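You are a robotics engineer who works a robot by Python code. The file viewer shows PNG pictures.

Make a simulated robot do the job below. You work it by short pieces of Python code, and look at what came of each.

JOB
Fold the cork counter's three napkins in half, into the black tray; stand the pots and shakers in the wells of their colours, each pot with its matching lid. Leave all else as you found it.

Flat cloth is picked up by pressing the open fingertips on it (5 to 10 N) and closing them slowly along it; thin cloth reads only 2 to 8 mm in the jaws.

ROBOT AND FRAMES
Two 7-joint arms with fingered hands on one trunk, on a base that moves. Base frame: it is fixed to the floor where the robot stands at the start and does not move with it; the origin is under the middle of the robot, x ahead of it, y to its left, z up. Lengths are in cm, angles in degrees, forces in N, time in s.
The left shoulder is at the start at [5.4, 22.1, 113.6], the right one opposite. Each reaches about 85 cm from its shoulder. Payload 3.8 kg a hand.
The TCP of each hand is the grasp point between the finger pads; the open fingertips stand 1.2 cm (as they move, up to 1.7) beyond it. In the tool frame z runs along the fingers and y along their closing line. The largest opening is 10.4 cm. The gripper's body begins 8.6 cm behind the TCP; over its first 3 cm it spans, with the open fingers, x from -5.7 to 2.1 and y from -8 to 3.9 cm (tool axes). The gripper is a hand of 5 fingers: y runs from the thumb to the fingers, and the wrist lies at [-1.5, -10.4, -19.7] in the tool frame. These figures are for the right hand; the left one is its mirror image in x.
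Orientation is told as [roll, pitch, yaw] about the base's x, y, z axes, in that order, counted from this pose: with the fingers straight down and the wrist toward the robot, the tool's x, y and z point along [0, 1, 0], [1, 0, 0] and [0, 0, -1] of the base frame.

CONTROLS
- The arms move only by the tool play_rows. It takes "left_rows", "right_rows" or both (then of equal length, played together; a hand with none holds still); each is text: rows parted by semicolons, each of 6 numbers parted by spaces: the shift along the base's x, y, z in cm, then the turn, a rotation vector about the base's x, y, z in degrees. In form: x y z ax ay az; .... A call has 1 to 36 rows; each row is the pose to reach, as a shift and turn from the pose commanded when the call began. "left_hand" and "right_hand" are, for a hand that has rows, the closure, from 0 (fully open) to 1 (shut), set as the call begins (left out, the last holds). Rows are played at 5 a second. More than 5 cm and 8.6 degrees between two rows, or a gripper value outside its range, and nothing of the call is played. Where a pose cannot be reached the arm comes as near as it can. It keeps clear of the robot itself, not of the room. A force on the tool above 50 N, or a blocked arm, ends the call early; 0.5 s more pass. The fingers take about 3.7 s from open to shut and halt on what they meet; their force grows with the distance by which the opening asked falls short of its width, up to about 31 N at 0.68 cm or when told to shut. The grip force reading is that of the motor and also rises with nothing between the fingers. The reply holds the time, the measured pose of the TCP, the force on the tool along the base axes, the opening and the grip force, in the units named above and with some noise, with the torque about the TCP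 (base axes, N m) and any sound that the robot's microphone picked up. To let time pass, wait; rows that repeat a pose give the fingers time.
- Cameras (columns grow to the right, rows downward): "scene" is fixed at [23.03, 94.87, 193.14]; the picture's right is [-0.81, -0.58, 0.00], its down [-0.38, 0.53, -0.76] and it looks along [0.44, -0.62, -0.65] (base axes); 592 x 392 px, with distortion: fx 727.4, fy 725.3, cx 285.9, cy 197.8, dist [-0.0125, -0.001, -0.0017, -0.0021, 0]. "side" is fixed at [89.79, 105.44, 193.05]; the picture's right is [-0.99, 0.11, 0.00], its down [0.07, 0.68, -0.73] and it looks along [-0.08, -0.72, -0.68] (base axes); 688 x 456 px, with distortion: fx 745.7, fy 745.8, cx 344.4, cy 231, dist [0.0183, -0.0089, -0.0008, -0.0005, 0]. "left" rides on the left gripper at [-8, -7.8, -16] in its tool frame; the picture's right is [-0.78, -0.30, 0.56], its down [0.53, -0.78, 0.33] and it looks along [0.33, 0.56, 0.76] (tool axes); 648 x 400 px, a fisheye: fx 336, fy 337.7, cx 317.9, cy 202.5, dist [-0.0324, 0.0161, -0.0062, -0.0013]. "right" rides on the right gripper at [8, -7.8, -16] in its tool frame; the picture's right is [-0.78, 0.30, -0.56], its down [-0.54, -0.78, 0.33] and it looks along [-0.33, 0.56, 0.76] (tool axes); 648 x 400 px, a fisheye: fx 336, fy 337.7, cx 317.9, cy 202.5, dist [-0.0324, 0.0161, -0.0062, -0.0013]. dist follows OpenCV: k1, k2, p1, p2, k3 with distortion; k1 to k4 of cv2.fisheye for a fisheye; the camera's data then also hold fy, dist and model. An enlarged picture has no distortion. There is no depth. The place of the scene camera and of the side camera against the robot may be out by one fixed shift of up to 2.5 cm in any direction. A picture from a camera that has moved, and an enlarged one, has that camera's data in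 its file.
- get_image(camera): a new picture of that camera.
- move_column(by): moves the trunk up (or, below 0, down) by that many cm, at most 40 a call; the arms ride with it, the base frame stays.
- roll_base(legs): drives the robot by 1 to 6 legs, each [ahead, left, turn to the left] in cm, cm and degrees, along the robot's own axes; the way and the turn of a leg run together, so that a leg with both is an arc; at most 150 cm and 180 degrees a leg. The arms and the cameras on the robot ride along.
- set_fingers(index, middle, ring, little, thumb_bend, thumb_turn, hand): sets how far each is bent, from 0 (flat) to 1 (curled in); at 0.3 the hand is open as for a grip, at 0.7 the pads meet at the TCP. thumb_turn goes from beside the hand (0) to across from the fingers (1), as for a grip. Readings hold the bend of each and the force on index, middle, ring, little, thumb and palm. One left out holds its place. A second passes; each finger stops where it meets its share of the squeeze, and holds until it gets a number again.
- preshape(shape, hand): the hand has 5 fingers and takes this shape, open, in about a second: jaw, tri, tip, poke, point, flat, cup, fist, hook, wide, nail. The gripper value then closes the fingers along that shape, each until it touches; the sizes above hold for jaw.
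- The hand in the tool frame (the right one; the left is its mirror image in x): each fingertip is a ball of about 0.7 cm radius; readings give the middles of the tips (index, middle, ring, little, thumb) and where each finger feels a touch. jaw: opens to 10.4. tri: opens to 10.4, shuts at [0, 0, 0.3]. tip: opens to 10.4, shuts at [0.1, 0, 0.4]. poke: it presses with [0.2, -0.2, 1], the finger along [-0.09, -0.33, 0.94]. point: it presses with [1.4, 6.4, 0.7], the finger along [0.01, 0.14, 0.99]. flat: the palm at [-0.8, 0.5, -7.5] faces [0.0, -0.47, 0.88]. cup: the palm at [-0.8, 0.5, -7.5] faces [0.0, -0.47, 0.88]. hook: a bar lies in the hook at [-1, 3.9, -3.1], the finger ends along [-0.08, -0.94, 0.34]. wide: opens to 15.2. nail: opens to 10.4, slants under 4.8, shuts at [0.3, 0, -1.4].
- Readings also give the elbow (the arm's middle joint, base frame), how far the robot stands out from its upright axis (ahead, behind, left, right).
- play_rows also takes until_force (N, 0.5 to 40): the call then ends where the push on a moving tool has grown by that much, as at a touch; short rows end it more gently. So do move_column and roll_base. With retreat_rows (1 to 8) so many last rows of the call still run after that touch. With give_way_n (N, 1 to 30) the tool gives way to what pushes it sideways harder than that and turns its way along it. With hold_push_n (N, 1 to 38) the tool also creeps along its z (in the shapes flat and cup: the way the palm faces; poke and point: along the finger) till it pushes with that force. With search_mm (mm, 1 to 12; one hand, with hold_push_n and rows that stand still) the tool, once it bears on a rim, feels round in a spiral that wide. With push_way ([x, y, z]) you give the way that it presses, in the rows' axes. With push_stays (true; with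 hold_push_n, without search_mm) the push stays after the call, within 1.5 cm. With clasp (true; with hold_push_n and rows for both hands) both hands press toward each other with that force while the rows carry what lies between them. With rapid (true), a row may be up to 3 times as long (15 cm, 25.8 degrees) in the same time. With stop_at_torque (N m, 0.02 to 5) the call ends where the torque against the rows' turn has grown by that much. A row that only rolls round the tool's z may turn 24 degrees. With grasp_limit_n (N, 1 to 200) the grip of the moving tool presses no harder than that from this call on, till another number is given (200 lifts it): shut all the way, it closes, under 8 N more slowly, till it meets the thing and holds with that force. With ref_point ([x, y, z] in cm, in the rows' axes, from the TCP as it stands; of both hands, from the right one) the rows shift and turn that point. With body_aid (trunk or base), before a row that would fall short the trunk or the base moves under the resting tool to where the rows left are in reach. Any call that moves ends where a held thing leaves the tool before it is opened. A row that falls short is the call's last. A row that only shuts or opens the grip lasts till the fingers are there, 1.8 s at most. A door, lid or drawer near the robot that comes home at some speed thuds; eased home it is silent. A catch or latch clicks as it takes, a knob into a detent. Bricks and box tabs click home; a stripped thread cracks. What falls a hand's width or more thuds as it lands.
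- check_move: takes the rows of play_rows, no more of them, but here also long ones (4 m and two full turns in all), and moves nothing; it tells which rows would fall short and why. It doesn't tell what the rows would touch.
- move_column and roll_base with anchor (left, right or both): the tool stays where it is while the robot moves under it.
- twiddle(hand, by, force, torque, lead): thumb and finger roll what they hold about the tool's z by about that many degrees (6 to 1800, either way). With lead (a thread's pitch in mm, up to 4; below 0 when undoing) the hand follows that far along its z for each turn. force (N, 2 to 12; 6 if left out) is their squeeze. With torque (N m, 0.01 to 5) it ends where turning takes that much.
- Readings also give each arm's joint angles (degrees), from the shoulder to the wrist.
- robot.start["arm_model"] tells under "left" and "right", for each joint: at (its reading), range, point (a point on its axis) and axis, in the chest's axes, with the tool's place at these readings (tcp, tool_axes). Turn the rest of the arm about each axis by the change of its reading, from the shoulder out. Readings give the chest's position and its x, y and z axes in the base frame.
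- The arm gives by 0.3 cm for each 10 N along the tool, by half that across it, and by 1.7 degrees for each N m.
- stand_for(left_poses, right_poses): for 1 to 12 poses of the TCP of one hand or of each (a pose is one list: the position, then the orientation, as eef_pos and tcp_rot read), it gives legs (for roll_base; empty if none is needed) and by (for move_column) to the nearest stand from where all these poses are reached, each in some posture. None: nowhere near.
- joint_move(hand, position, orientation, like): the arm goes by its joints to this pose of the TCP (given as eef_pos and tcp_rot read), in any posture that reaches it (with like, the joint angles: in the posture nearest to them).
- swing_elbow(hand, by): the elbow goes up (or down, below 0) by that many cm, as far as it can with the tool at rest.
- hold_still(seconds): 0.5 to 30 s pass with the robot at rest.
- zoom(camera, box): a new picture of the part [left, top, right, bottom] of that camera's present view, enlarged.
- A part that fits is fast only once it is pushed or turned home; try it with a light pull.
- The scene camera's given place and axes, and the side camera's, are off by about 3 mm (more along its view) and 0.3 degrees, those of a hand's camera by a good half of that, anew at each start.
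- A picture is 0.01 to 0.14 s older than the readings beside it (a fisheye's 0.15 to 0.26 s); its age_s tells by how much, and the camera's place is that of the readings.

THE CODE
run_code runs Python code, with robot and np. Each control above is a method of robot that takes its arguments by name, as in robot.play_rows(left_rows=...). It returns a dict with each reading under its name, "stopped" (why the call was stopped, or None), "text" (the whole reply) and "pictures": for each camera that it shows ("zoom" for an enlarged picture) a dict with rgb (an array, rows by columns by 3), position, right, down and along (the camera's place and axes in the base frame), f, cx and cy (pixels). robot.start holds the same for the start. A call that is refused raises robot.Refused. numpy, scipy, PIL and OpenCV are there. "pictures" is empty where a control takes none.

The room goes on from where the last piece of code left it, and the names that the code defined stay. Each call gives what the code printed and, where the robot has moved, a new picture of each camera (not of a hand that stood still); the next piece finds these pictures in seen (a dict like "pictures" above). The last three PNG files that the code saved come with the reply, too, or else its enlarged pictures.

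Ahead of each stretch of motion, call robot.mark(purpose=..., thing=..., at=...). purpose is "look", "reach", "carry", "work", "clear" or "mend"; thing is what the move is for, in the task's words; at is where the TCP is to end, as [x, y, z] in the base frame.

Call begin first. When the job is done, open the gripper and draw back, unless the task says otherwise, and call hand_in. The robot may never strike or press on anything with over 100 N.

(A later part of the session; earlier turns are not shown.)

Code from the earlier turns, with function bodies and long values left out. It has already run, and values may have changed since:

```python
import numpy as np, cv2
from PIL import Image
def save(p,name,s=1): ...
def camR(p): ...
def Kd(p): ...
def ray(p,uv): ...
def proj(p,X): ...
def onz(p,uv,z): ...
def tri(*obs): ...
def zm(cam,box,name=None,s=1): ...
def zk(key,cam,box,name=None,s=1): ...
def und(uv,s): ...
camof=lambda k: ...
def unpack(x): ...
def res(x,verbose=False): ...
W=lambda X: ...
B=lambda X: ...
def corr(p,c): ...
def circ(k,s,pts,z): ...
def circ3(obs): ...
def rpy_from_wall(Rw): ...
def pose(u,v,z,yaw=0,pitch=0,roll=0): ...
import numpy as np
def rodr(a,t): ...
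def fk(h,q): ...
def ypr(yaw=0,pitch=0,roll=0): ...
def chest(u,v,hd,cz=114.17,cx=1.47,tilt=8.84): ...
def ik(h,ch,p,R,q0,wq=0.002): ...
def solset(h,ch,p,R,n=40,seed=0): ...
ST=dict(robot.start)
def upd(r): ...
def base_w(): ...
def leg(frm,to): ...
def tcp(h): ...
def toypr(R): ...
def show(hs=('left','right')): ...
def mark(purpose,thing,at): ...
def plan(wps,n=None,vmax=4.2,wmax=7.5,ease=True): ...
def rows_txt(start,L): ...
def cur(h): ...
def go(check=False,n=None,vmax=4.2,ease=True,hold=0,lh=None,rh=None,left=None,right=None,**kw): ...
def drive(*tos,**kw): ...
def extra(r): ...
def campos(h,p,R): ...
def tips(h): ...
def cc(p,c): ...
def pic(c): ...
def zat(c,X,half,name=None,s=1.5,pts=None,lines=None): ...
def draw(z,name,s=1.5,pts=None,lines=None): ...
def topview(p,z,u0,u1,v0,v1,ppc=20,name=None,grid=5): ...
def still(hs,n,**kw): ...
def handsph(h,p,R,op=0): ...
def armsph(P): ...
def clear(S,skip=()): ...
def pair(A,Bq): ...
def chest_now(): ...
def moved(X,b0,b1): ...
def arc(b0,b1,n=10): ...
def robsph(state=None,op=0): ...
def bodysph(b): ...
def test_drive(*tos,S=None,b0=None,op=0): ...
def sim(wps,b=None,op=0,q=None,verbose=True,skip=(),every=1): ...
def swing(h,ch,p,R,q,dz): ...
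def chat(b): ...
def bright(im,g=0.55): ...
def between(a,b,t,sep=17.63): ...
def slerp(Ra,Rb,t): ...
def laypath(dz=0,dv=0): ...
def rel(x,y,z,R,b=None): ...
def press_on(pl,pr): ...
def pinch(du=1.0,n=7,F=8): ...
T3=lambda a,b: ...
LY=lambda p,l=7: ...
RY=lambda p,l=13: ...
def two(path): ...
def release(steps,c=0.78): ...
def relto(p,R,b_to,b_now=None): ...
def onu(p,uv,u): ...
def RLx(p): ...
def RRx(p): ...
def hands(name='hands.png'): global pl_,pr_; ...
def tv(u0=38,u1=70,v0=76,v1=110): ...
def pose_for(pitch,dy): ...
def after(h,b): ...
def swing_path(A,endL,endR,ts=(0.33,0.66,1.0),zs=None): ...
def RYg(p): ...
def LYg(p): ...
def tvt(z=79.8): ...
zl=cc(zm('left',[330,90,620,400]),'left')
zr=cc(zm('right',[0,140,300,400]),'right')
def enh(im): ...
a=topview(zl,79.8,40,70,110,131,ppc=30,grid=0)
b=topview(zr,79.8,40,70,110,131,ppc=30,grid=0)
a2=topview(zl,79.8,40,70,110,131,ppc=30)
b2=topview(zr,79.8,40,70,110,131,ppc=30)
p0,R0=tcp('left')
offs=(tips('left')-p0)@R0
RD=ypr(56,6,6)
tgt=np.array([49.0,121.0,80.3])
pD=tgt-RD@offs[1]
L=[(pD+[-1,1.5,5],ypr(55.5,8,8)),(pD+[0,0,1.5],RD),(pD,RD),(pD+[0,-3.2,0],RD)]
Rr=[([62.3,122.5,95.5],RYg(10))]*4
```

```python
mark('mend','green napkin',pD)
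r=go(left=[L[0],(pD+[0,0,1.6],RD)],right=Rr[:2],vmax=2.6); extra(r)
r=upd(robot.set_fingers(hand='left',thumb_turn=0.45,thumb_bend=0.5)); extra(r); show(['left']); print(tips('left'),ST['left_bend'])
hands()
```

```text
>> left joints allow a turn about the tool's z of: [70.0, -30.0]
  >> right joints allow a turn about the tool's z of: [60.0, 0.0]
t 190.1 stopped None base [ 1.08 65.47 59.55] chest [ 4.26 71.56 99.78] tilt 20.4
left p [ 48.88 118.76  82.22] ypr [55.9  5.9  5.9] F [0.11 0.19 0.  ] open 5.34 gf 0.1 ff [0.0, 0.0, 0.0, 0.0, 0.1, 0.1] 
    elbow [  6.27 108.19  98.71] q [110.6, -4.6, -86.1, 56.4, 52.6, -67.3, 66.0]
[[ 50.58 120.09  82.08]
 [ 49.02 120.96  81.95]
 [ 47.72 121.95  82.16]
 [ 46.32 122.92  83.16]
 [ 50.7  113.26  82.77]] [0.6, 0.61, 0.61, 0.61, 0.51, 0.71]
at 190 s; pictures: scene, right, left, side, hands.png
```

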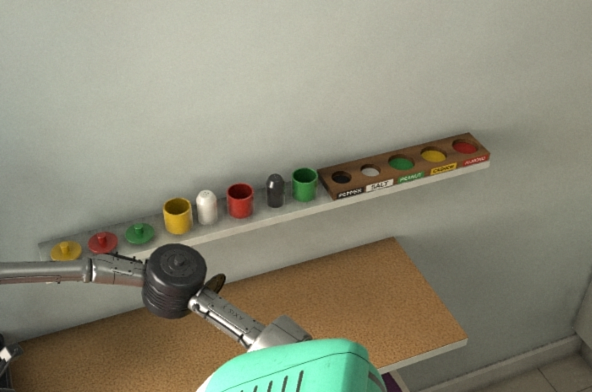

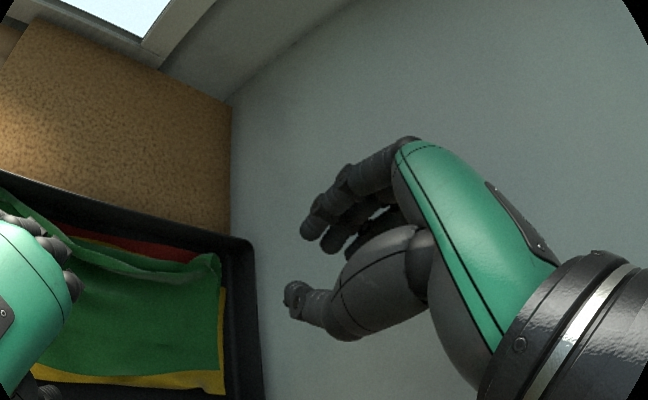

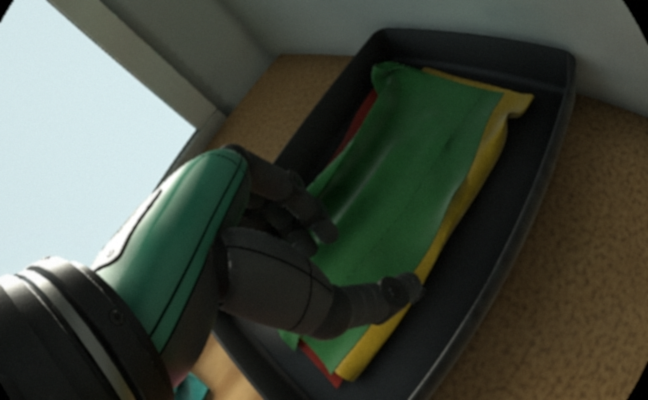

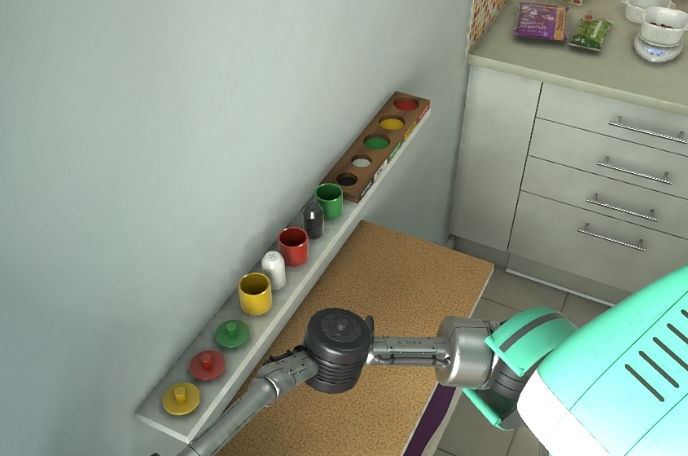

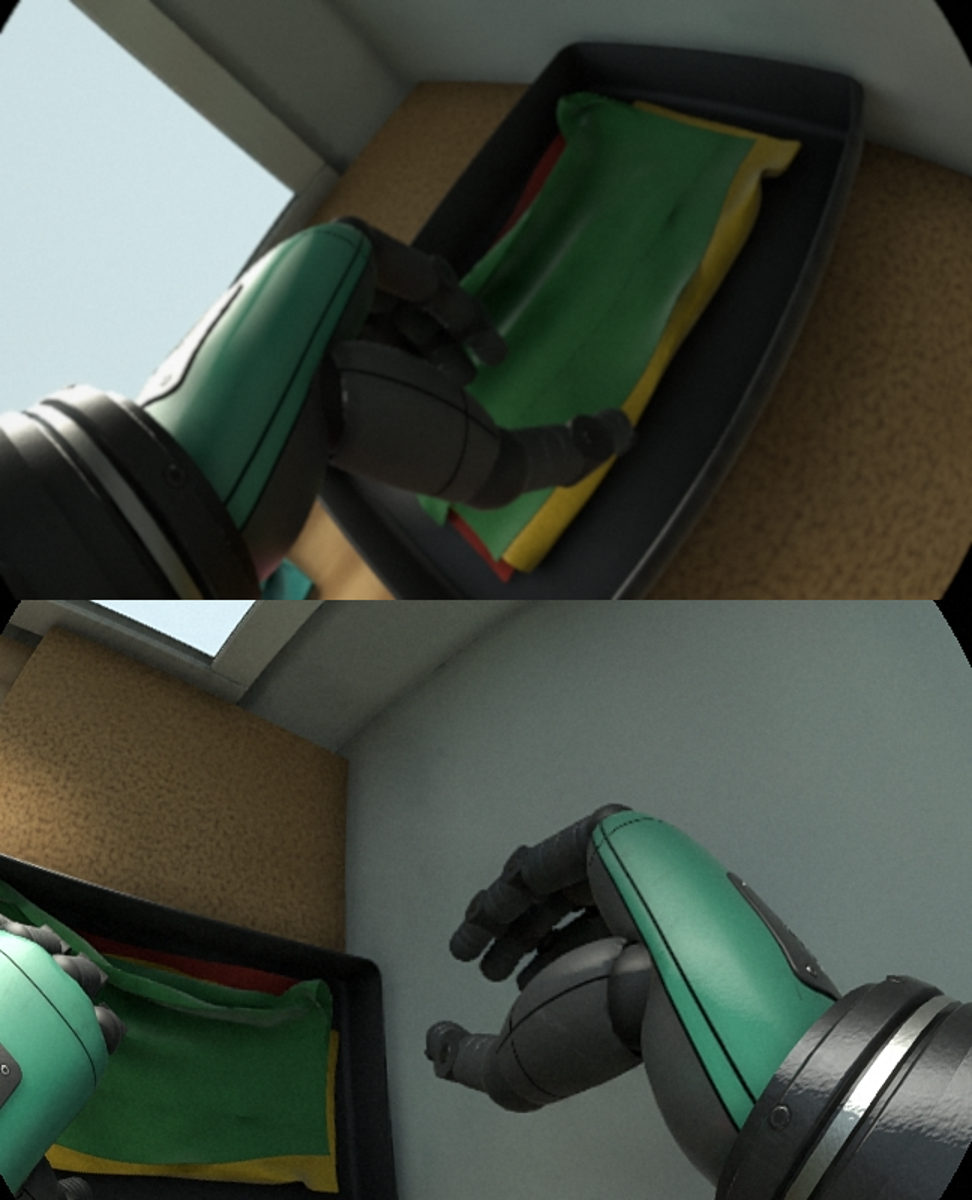

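```python
r=upd(robot.set_fingers(hand='left',thumb_turn=0.45,thumb_bend=0.85)); extra(r); show(['left']); print(tips('left'),ST['left_bend'])
Image.fromarray(bright(pic('left')['rgb'])).save('h0.png')
```

```text
t 191.0 stopped None base [ 1.08 65.47 59.55] chest [ 4.26 71.56 99.78] tilt 20.4
left p [ 48.88 118.76  82.22] ypr [55.9  5.9  5.9] F [0.11 0.19 0.  ] open 3.6 gf 0.0 ff [0.0, 0.0, 0.1, 0.1, 0.0, 0.0] 
    elbow [  6.27 108.19  98.71] q [110.6, -4.6, -86.1, 56.4, 52.6, -67.3, 66.0]
[[ 50.58 120.09  82.08]
 [ 49.02 120.96  81.95]
 [ 47.72 121.95  82.16]
 [ 46.5  122.91  83.16]
 [ 53.64 117.62  85.3 ]] [0.6, 0.61, 0.61, 0.6, 0.83, 0.53]
at 191 s; pictures: scene, left, side, h0.png
```

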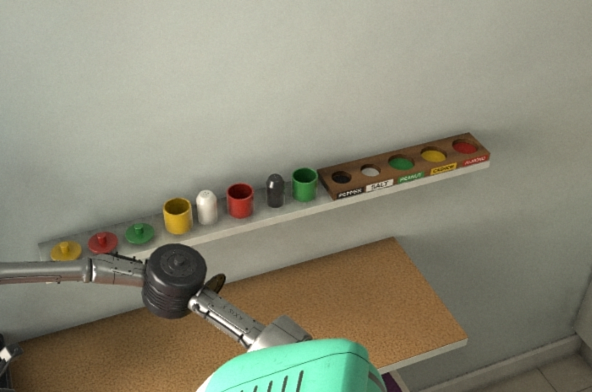

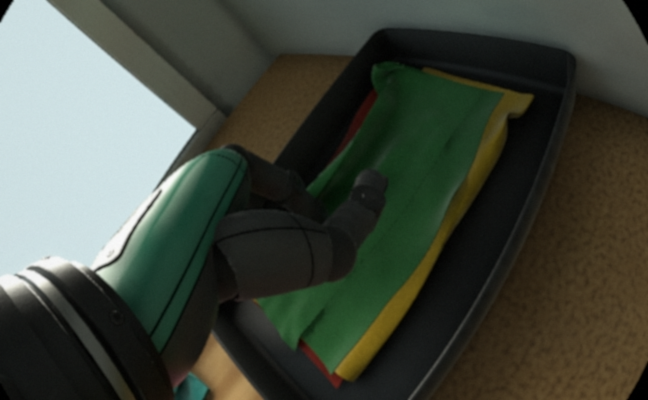

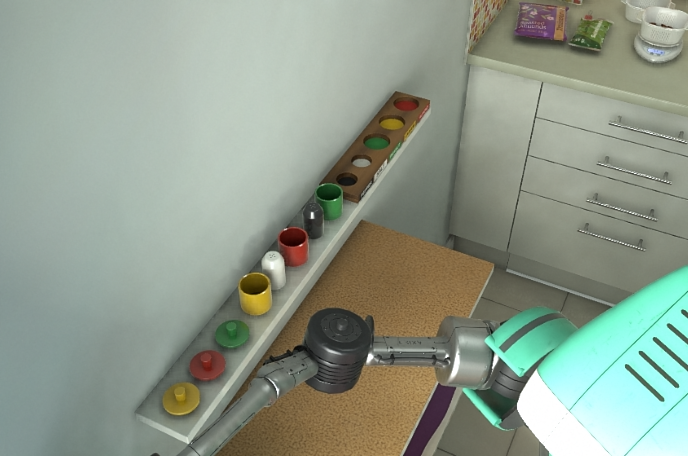

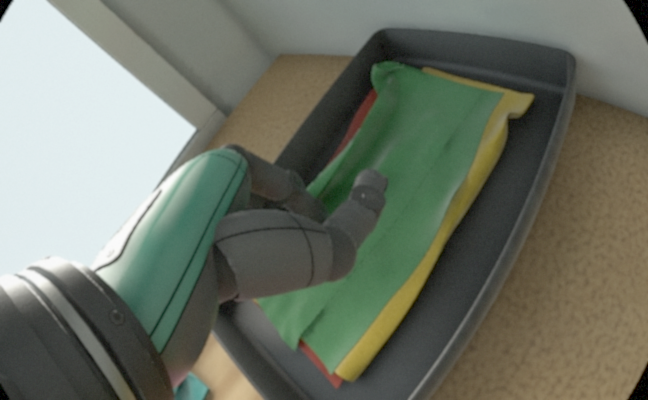

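```python
z=80.25
p=pD.copy(); p[2]=z
r=go(left=[(p,RD)],n=2,hold=1); print(tips('left')[1],W(ST['left_force']))
while W(ST['left_force'])[2]<0.45 and z>79.2:
    z-=0.25; p[2]=z
    r=go(left=[(p.copy(),RD)],n=1); print(tips('left')[1],W(ST['left_force']))
def look_top(name='z1.png'):
    global zl
    zl=cc(zm('left',[240,10,580,400]),'left'); zr=cc(zm('right',[0,140,300,400]),'right')
    a=topview(zl,79.6,40,70,110,131,ppc=26); b=topview(zr,79.6,40,70,110,131,ppc=26)
    Image.fromarray(bright(np.hstack([a,b]))).save(name)
look_top('z0.png')
p[1]-=1.7
r=go(left=[(p.copy(),RD)],n=3,ease=False); extra(r); print(tips('left')[1],W(ST['left_force']))
look_top()
```

```text
[ 48.96 120.94  80.07] [ 0.58  0.02 -0.1 ]
[ 49.06 120.94  79.79] [0.31 0.08 0.2 ]
[ 49.08 120.96  79.53] [ 0.53  0.1  -0.1 ]
[ 49.07 120.98  79.28] [ 0.22  0.02 -0.1 ]
[ 49.06 120.96  79.1 ] [0.22 0.02 0.6 ]
  >> left joints allow a turn about the tool's z of: [80.0, -30.0]
[ 49.   119.27  79.06] [0.17 0.47 1.6 ]
at 196 s; pictures: scene, left, side, z0.png, z1.png
```

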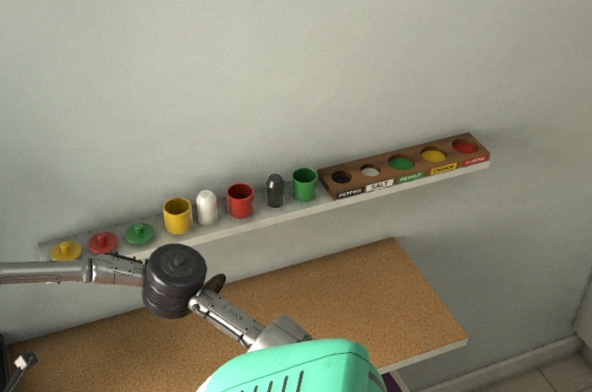

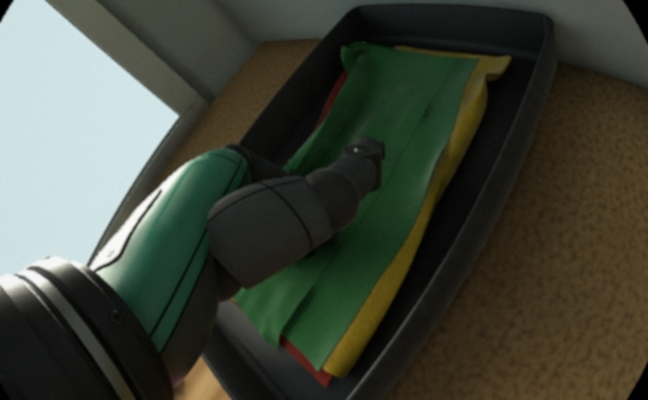

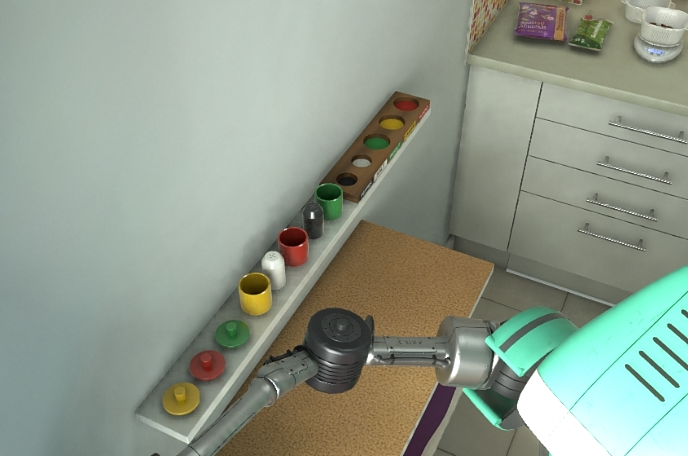

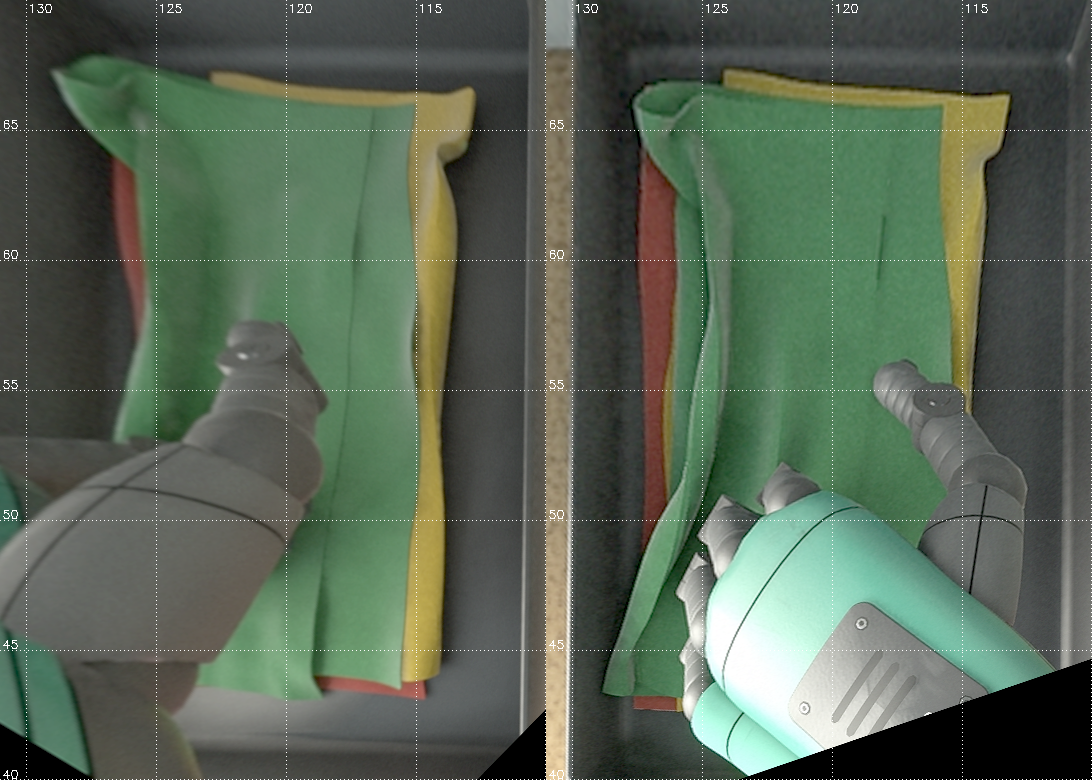

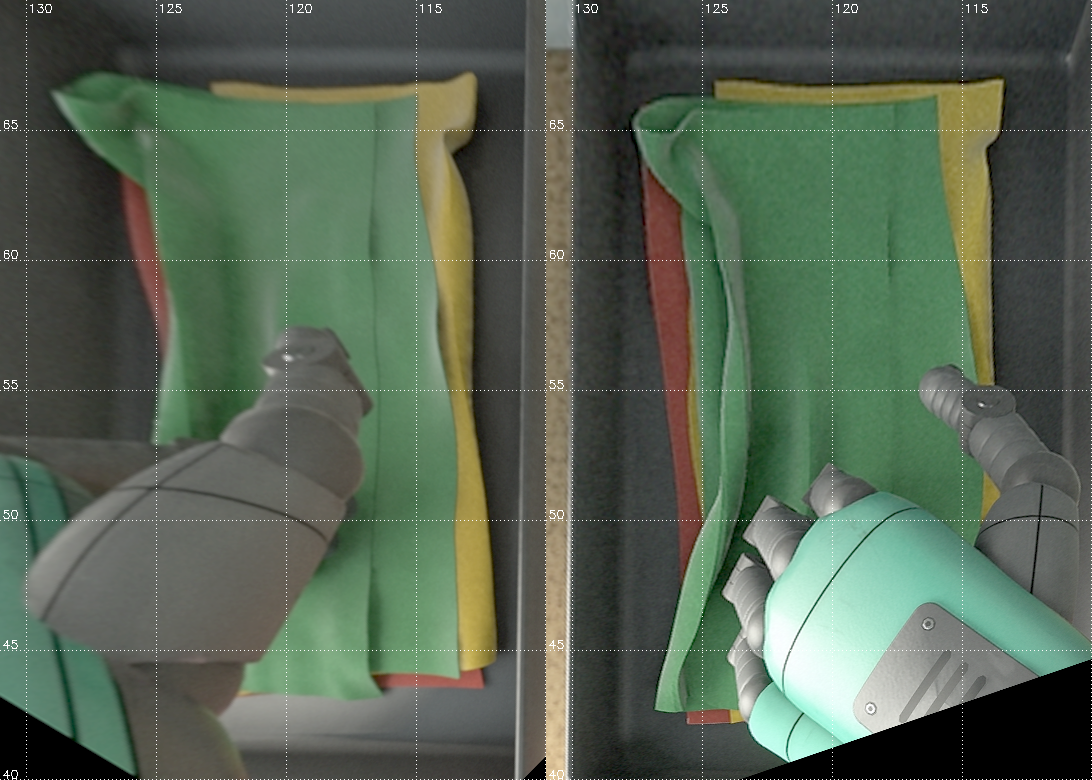

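```python
p[2]+=0.22
r=go(left=[(p.copy(),RD),(p+[0,-1.3,0.03],RD)],n=4,ease=False); extra(r); print(tips('left')[1],W(ST['left_force']))
look_top()
```

```text
>> left joints allow a turn about the tool's z of: [80.0, -30.0]
[ 48.98 117.91  79.23] [0.28 0.3  0.1 ]
at 197 s; pictures: scene, left, side, z1.png
```

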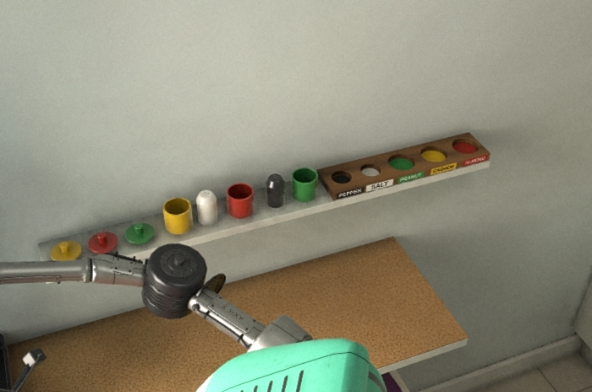

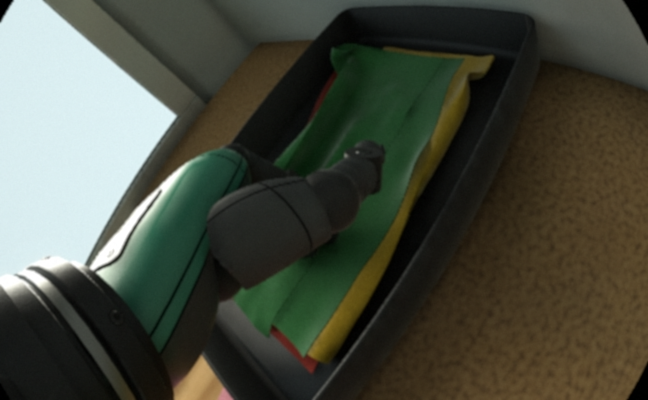

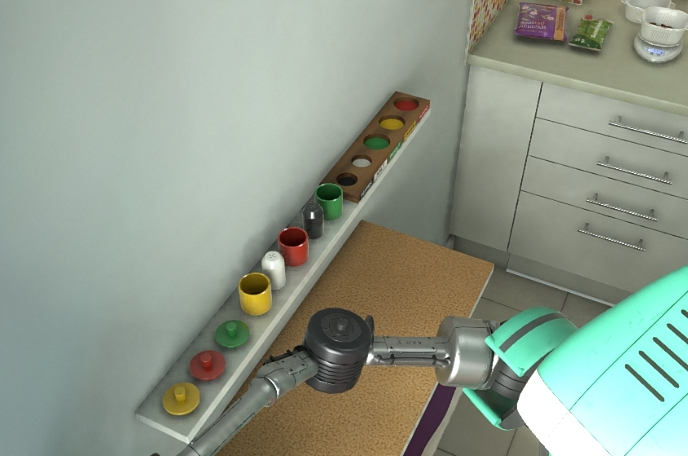

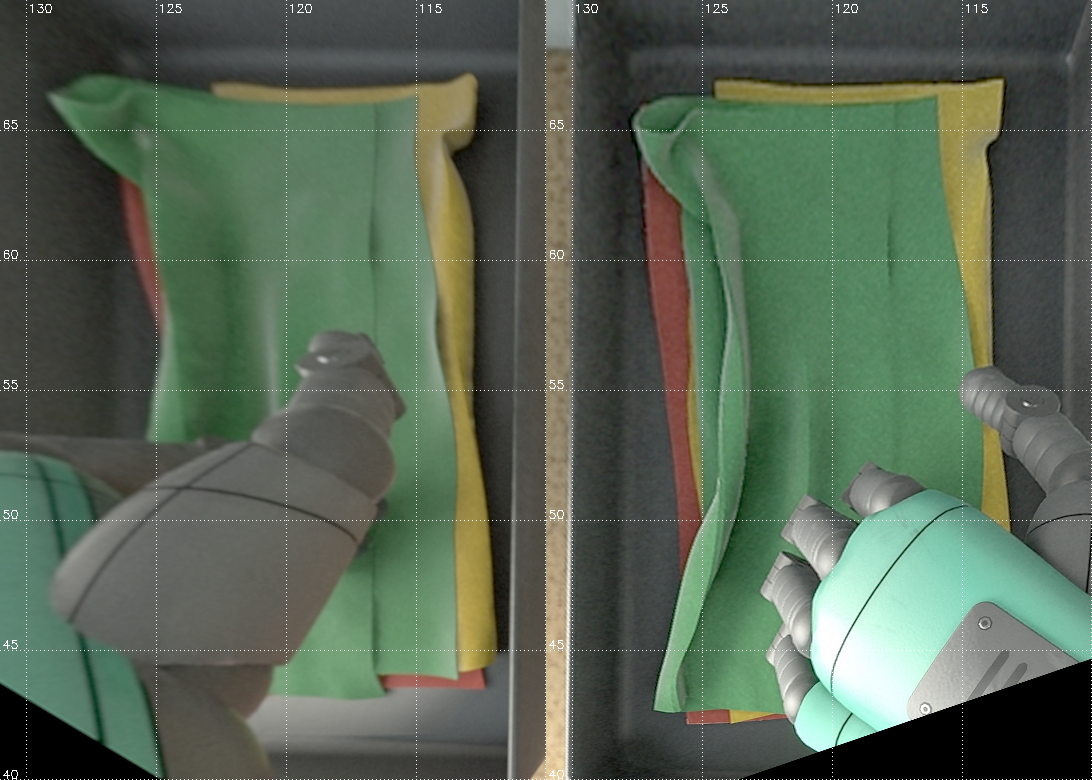

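```python
RLh=ypr(55,6,10); RRh=ypr(64,5,13.5)
a=tcp('left')[0]
L=[(a+[-0.3,0.5,3],RD),([46.3,123.5,85],RLh),([46.3,125,80.4],RLh),([46.3,117,89.5],RLh),([46.3,112.5,90.5],RLh)]
Rr=[([62.3,122.7,94],RYg(9)),([62.7,123.2,85],RRh),([62.7,124.2,80.6],RRh),([62.7,118,89.5],RRh),([62.7,114.5,90.5],RRh)]
q,_=sim({'left':L,'right':Rr},every=2,op=0.3)
```

```text
l [ 49. 116.  81.] e0.0 H(1.5, 'counter', 4) A(14.6, 'trayN', 6) el[  6. 108.  98.]| r [ 62. 123.  95.] e0.0 H(3.0, 'wall', 14) A(6.9, 'shelf', 0) el[ 49.  80. 105.]| (8.8, (30, 31))
 l [ 48. 117.  83.] e0.0 H(3.8, 'trayN', 26) A(16.8, 'table', 0) el[  5. 109.  99.]| r [ 62. 123.  93.] e0.0 H(2.9, 'wall', 14) A(6.8, 'shelf', 0) el[ 49.  80. 104.]| (5.6, (31, 37))
 l [ 47. 121.  85.] e0.0 H(3.5, 'trayFr', 12) A(16.9, 'table', 0) el[  4. 110.  99.]| r [ 63. 123.  89.] e0.0 H(2.6, 'wall', 14) A(5.8, 'shelf', 3) el[ 48.  81. 103.]| (3.3, (22, 31))
 l [ 46. 124.  85.] e0.0 H(2.8, 'trayF', 8) A(16.8, 'table', 0) el[  3. 111.  99.]| r [ 63. 123.  84.] e0.0 H(2.4, 'wall', 14) A(5.0, 'shelf', 3) el[ 48.  81. 101.]| (1.7, (22, 31))
 l [ 46. 125.  80.] e0.0 H(-0.4, 'trayF', 9) A(14.8, 'table', 0) el[  3. 110.  97.]| r [ 63. 124.  81.] e0.0 H(1.4, 'counter', 0) A(5.4, 'shelf', 3) el[48. 82. 99.]| (2.0, (22, 31))
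 l [ 46. 124.  82.] e0.0 H(1.4, 'trayF', 12) A(15.7, 'table', 0) el[  3. 111.  98.]| r [ 63. 123.  83.] e0.0 H(2.4, 'wall', 14) A(4.9, 'shelf', 3) el[ 49.  81. 100.]| (1.9, (22, 31))
 l [ 46. 121.  87.] e0.0 H(4.8, 'trayFr', 12) A(17.6, 'table', 0) el[  3. 111. 100.]| r [ 63. 121.  87.] e0.0 H(2.4, 'wall', 14) A(4.5, 'shelf', 3) el[ 50.  79. 102.]| (1.7, (19, 31))
 l [ 46. 117.  90.] e0.0 H(7.3, 'trayFr', 8) A(19.0, 'table', 7) el[  3. 110. 101.]| r [ 63. 118.  90.] e0.0 H(2.4, 'wall', 14) A(4.0, 'shelf', 0) el[ 51.  76. 103.]| (1.3, (19, 31))
 l [ 46. 113.  90.] e0.0 H(7.5, 'trayN', 25) A(19.2, 'table', 7) el[  3. 110. 102.]| r [ 63. 115.  90.] e0.0 H(2.4, 'wall', 14) A(2.9, 'shelf', 0) el[ 52.  73. 103.]| (1.1, (19, 31))
 l [ 46. 112.  91.] e0.0 H(7.4, 'trayN', 25) A(19.2, 'table', 7) el[  3. 110. 102.]| r [ 63. 115.  90.] e0.0 H(2.4, 'wall', 14) A(2.7, 'shelf', 0) el[ 53.  72. 103.]| (1.1, (19, 31))
{'left': array([116.,   2., -80.,  75.,  55., -78.,  73.]), 'right': array([ 124.,   46.,  -92.,   78., -113.,   67., -154.])}
at 197 s; pictures: none, as the robot has not moved
```

```python
mark('mend','green napkin',[46.3,124.2,80.5])
r=go(left=[(a+[-0.3,0.6,3.2],RD),([46.3,123.3,85],RLh)],right=[([62.3,122.7,93],RYg(9)),([62.7,123.6,85.3],RRh)],lh=0.68,rh=0.68,vmax=2.2,hold=2); extra(r); show(); print(tips('left'),tips('right'))
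zl=cc(zm('left',[260,40,600,400]),'left'); zr=cc(zm('right',[0,120,340,400]),'right')
Image.fromarray(bright(np.asarray(zl['rgb']))).resize((zl['rgb'].shape[1]*3//2,zl['rgb'].shape[0]*3//2),Image.BICUBIC).save('z1.png')
Image.fromarray(bright(np.asarray(zr['rgb']))).resize((zr['rgb'].shape[1]*3//2,zr['rgb'].shape[0]*3//2),Image.BICUBIC).save('z2.png')
a_=topview(zl,80.6,40,70,110,131,ppc=26); b_=topview(zr,80.6,40,70,110,131,ppc=26)
Image.fromarray(bright(np.hstack([a_,b_]))).save('tv.png')
```

```text
>> left joints allow a turn about the tool's z of: [70.0, -40.0]
  >> right joints allow a turn about the tool's z of: [60.0, 0.0]
t 199.5 stopped None base [ 1.08 65.47 59.55] chest [ 4.26 71.58 99.73] tilt 20.4
left p [ 46.29 123.33  85.11] ypr [55.1  6.1 10.1] F [ 0.55 -0.12  0.2 ] open 3.45 gf 0.0 ff [0.0, 0.0, 0.0, 0.1, 0.0, 0.1] 
    elbow [  2.98 110.72  98.88] q [110.4, 3.4, -80.9, 59.5, 55.4, -64.9, 60.1]
right p [ 62.72 123.61  85.39] ypr [64.5  5.  13.4] F [-0.32  0.5   0.1 ] open 3.33 gf 0.0 ff [0.2, 0.0, 0.1, 0.0, 0.1, 0.0] 
    elbow [ 48.    81.76 101.4 ] q [117.0, 26.6, -92.4, 50.2, -112.1, 58.3, -159.9]
[[ 48.21 125.    85.16]
 [ 46.78 125.88  84.72]
 [ 45.3  126.88  84.87]
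 [ 43.98 127.88  85.85]
 [ 45.01 121.3   84.55]] [[ 63.2  126.02  85.1 ]
 [ 64.78 125.35  85.49]
 [ 66.19 124.55  86.21]
 [ 67.27 124.26  87.88]
 [ 61.8  121.33  84.81]]
at 200 s; pictures: scene, right, left, side, z1.png, z2.png, tv.png
```

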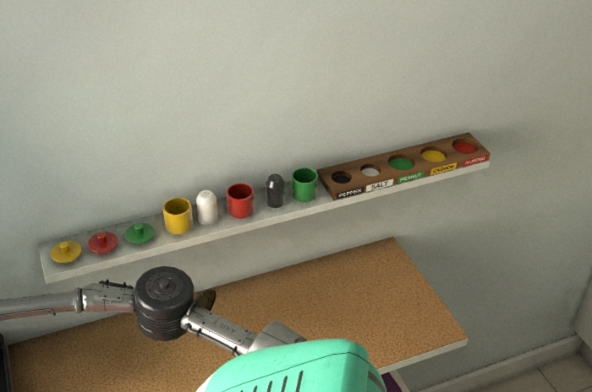

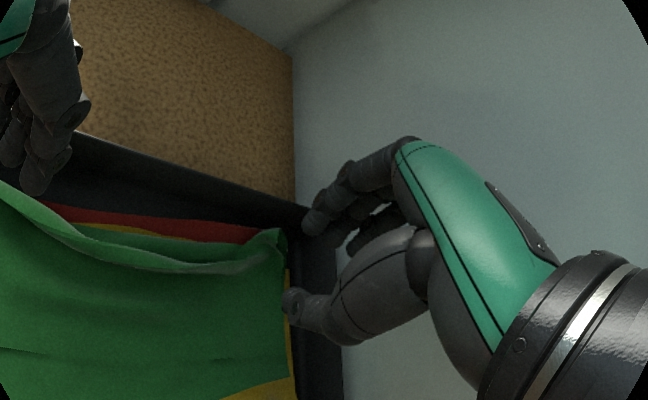

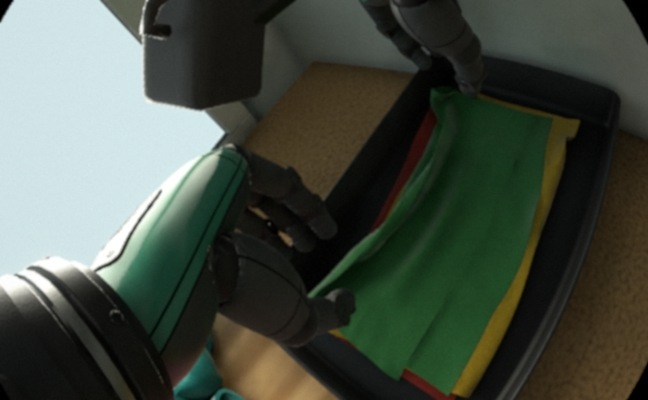

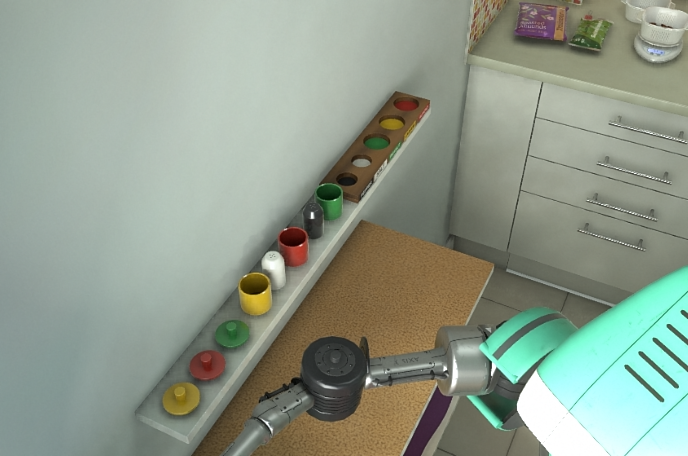

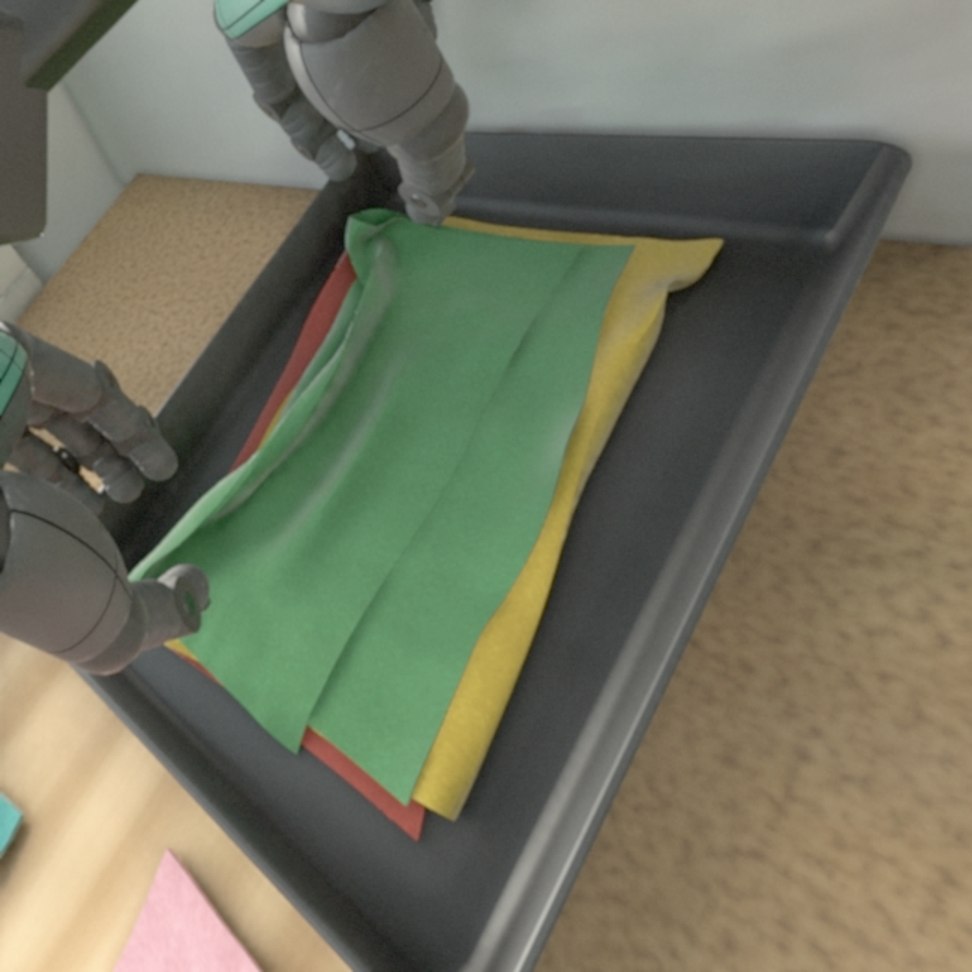

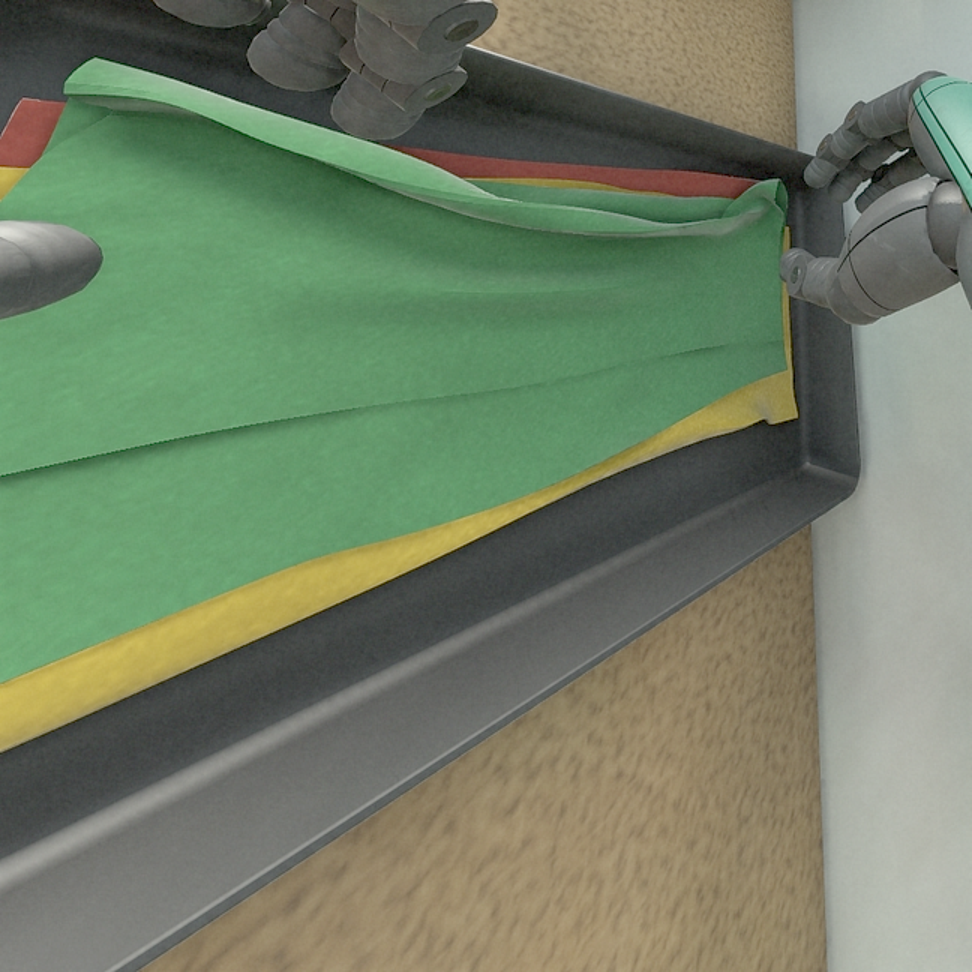

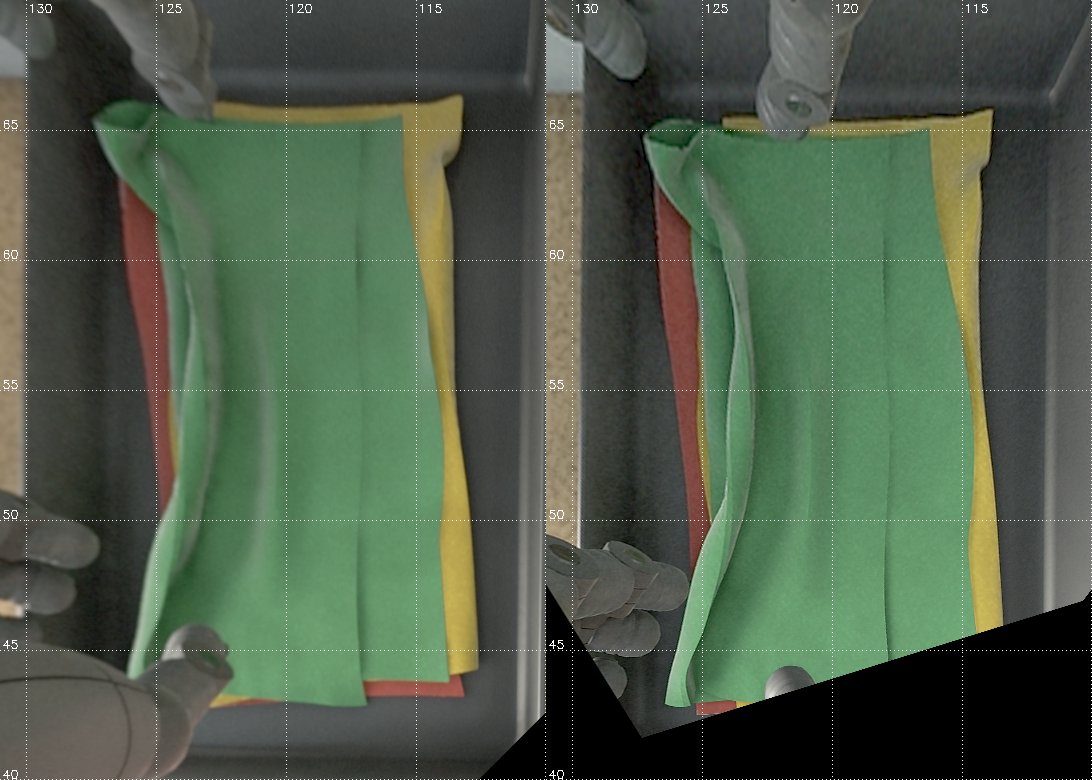

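```python
r=upd(robot.set_fingers(hand='left',ring=0.78,little=0.85)); print(tips('left'))
pL=np.array([45.4,124.15,80.75]); pR=np.array([61.4,123.6,80.75])
q,_=sim({'left':[(pL+[0,0.1,2.6],RLh),(pL,RLh)],'right':[(pR+[0,0.2,2.6],RRh),(pR,RRh)]},every=1,op=0.3)
mark('mend','green napkin',pL)
r=go(left=[(pL+[0,0.1,2.6],RLh),(pL,RLh)],right=[(pR+[0,0.2,2.6],RRh),(pR,RRh)],vmax=1.6); extra(r); show(); print(tips('left'),tips('right'))
def zz():
    global zl,zr
    zl=cc(zm('left',[260,40,600,400]),'left'); zr=cc(zm('right',[0,120,380,400]),'right')
    Image.fromarray(bright(np.asarray(zl['rgb']))).resize((zl['rgb'].shape[1]*3//2,zl['rgb'].shape[0]*3//2),Image.BICUBIC).save('z1.png')
    Image.fromarray(bright(np.asarray(zr['rgb']))).resize((zr['rgb'].shape[1]*3//2,zr['rgb'].shape[0]*3//2),Image.BICUBIC).save('z2.png')
zz()
```

```text
[[ 48.22 124.99  85.14]
 [ 46.8  125.86  84.7 ]
 [ 43.52 124.    86.04]
 [ 42.4  124.37  87.11]
 [ 45.02 121.29  84.53]]
 l [ 46. 124.  85.] e0.0 H(2.9, 'trayF', 8) A(16.6, 'table', 0) el[  3. 111.  99.]| r [ 62. 124.  85.] e0.0 H(2.8, 'wall', 14) A(5.4, 'shelf', 3) el[ 48.  82. 101.]| (1.8, (22, 31))
 l [ 45. 124.  84.] e0.0 H(1.9, 'trayF', 8) A(16.2, 'table', 0) el[  2. 111.  98.]| r [ 62. 124.  84.] e0.0 H(3.4, 'trayF', 0) A(5.8, 'shelf', 3) el[ 48.  82. 101.]| (1.5, (22, 31))
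 l [ 45. 124.  83.] e0.0 H(1.1, 'trayFr', 12) A(15.7, 'table', 0) el[  2. 111.  98.]| r [ 61. 124.  83.] e0.0 H(2.7, 'trayF', 1) A(5.8, 'shelf', 3) el[ 48.  82. 100.]| (1.5, (22, 31))
 l [ 45. 124.  81.] e0.0 H(0.6, 'trayFr', 12) A(15.1, 'table', 0) el[  2. 111.  97.]| r [ 61. 124.  81.] e0.0 H(2.2, 'trayF', 1) A(5.7, 'shelf', 3) el[ 48.  82. 100.]| (1.5, (22, 31))
 l [ 45. 124.  81.] e0.0 H(0.5, 'trayF', 13) A(14.8, 'table', 0) el[  2. 111.  97.]| r [ 61. 124.  81.] e0.0 H(1.6, 'counter', 0) A(5.7, 'shelf', 3) el[ 48.  81. 100.]| (1.5, (22, 31))
{'left': array([107.,   6., -83.,  61.,  53., -61.,  62.]), 'right': array([ 114.,   28.,  -95.,   55., -116.,   56., -153.])}
  >> left joints allow a turn about the tool's z of: [70.0, -50.0]
  >> right joints allow a turn about the tool's z of: [60.0, -10.0]
t 202.3 stopped None base [ 1.08 65.47 59.55] chest [ 4.25 71.54 99.82] tilt 20.3
left p [ 45.41 124.15  80.78] ypr [55.1  6.  10.1] F [ 0.64 -0.07 -0.1 ] open 3.36 gf 0.1 ff [0.0, 0.1, 0.0, 0.0, 0.0, 0.0] 
    elbow [  1.88 111.33  97.1 ] q [106.9, 5.9, -83.7, 61.6, 53.4, -61.1, 62.1]
right p [ 61.43 123.64  80.81] ypr [64.5  5.  13.4] F [ 0.   0.  -0.3] open 3.33 gf 0.1 ff [0.1, 0.0, 0.0, 0.0, 0.0, 0.1] 
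    elbow [48.5  81.35 99.69] q [113.4, 27.8, -94.5, 54.8, -115.8, 55.3, -153.7]
[[ 47.32 125.82  80.83]
 [ 45.9  126.7   80.38]
 [ 42.62 124.84  81.73]
 [ 41.22 124.94  83.85]
 [ 44.13 122.04  80.23]] [[ 61.9  126.06  80.52]
 [ 63.48 125.38  80.91]
 [ 64.89 124.59  81.63]
 [ 65.98 124.29  83.3 ]
 [ 60.5  121.36  80.23]]
at 202 s; pictures: scene, right, left, side, z1.png, z2.png
```

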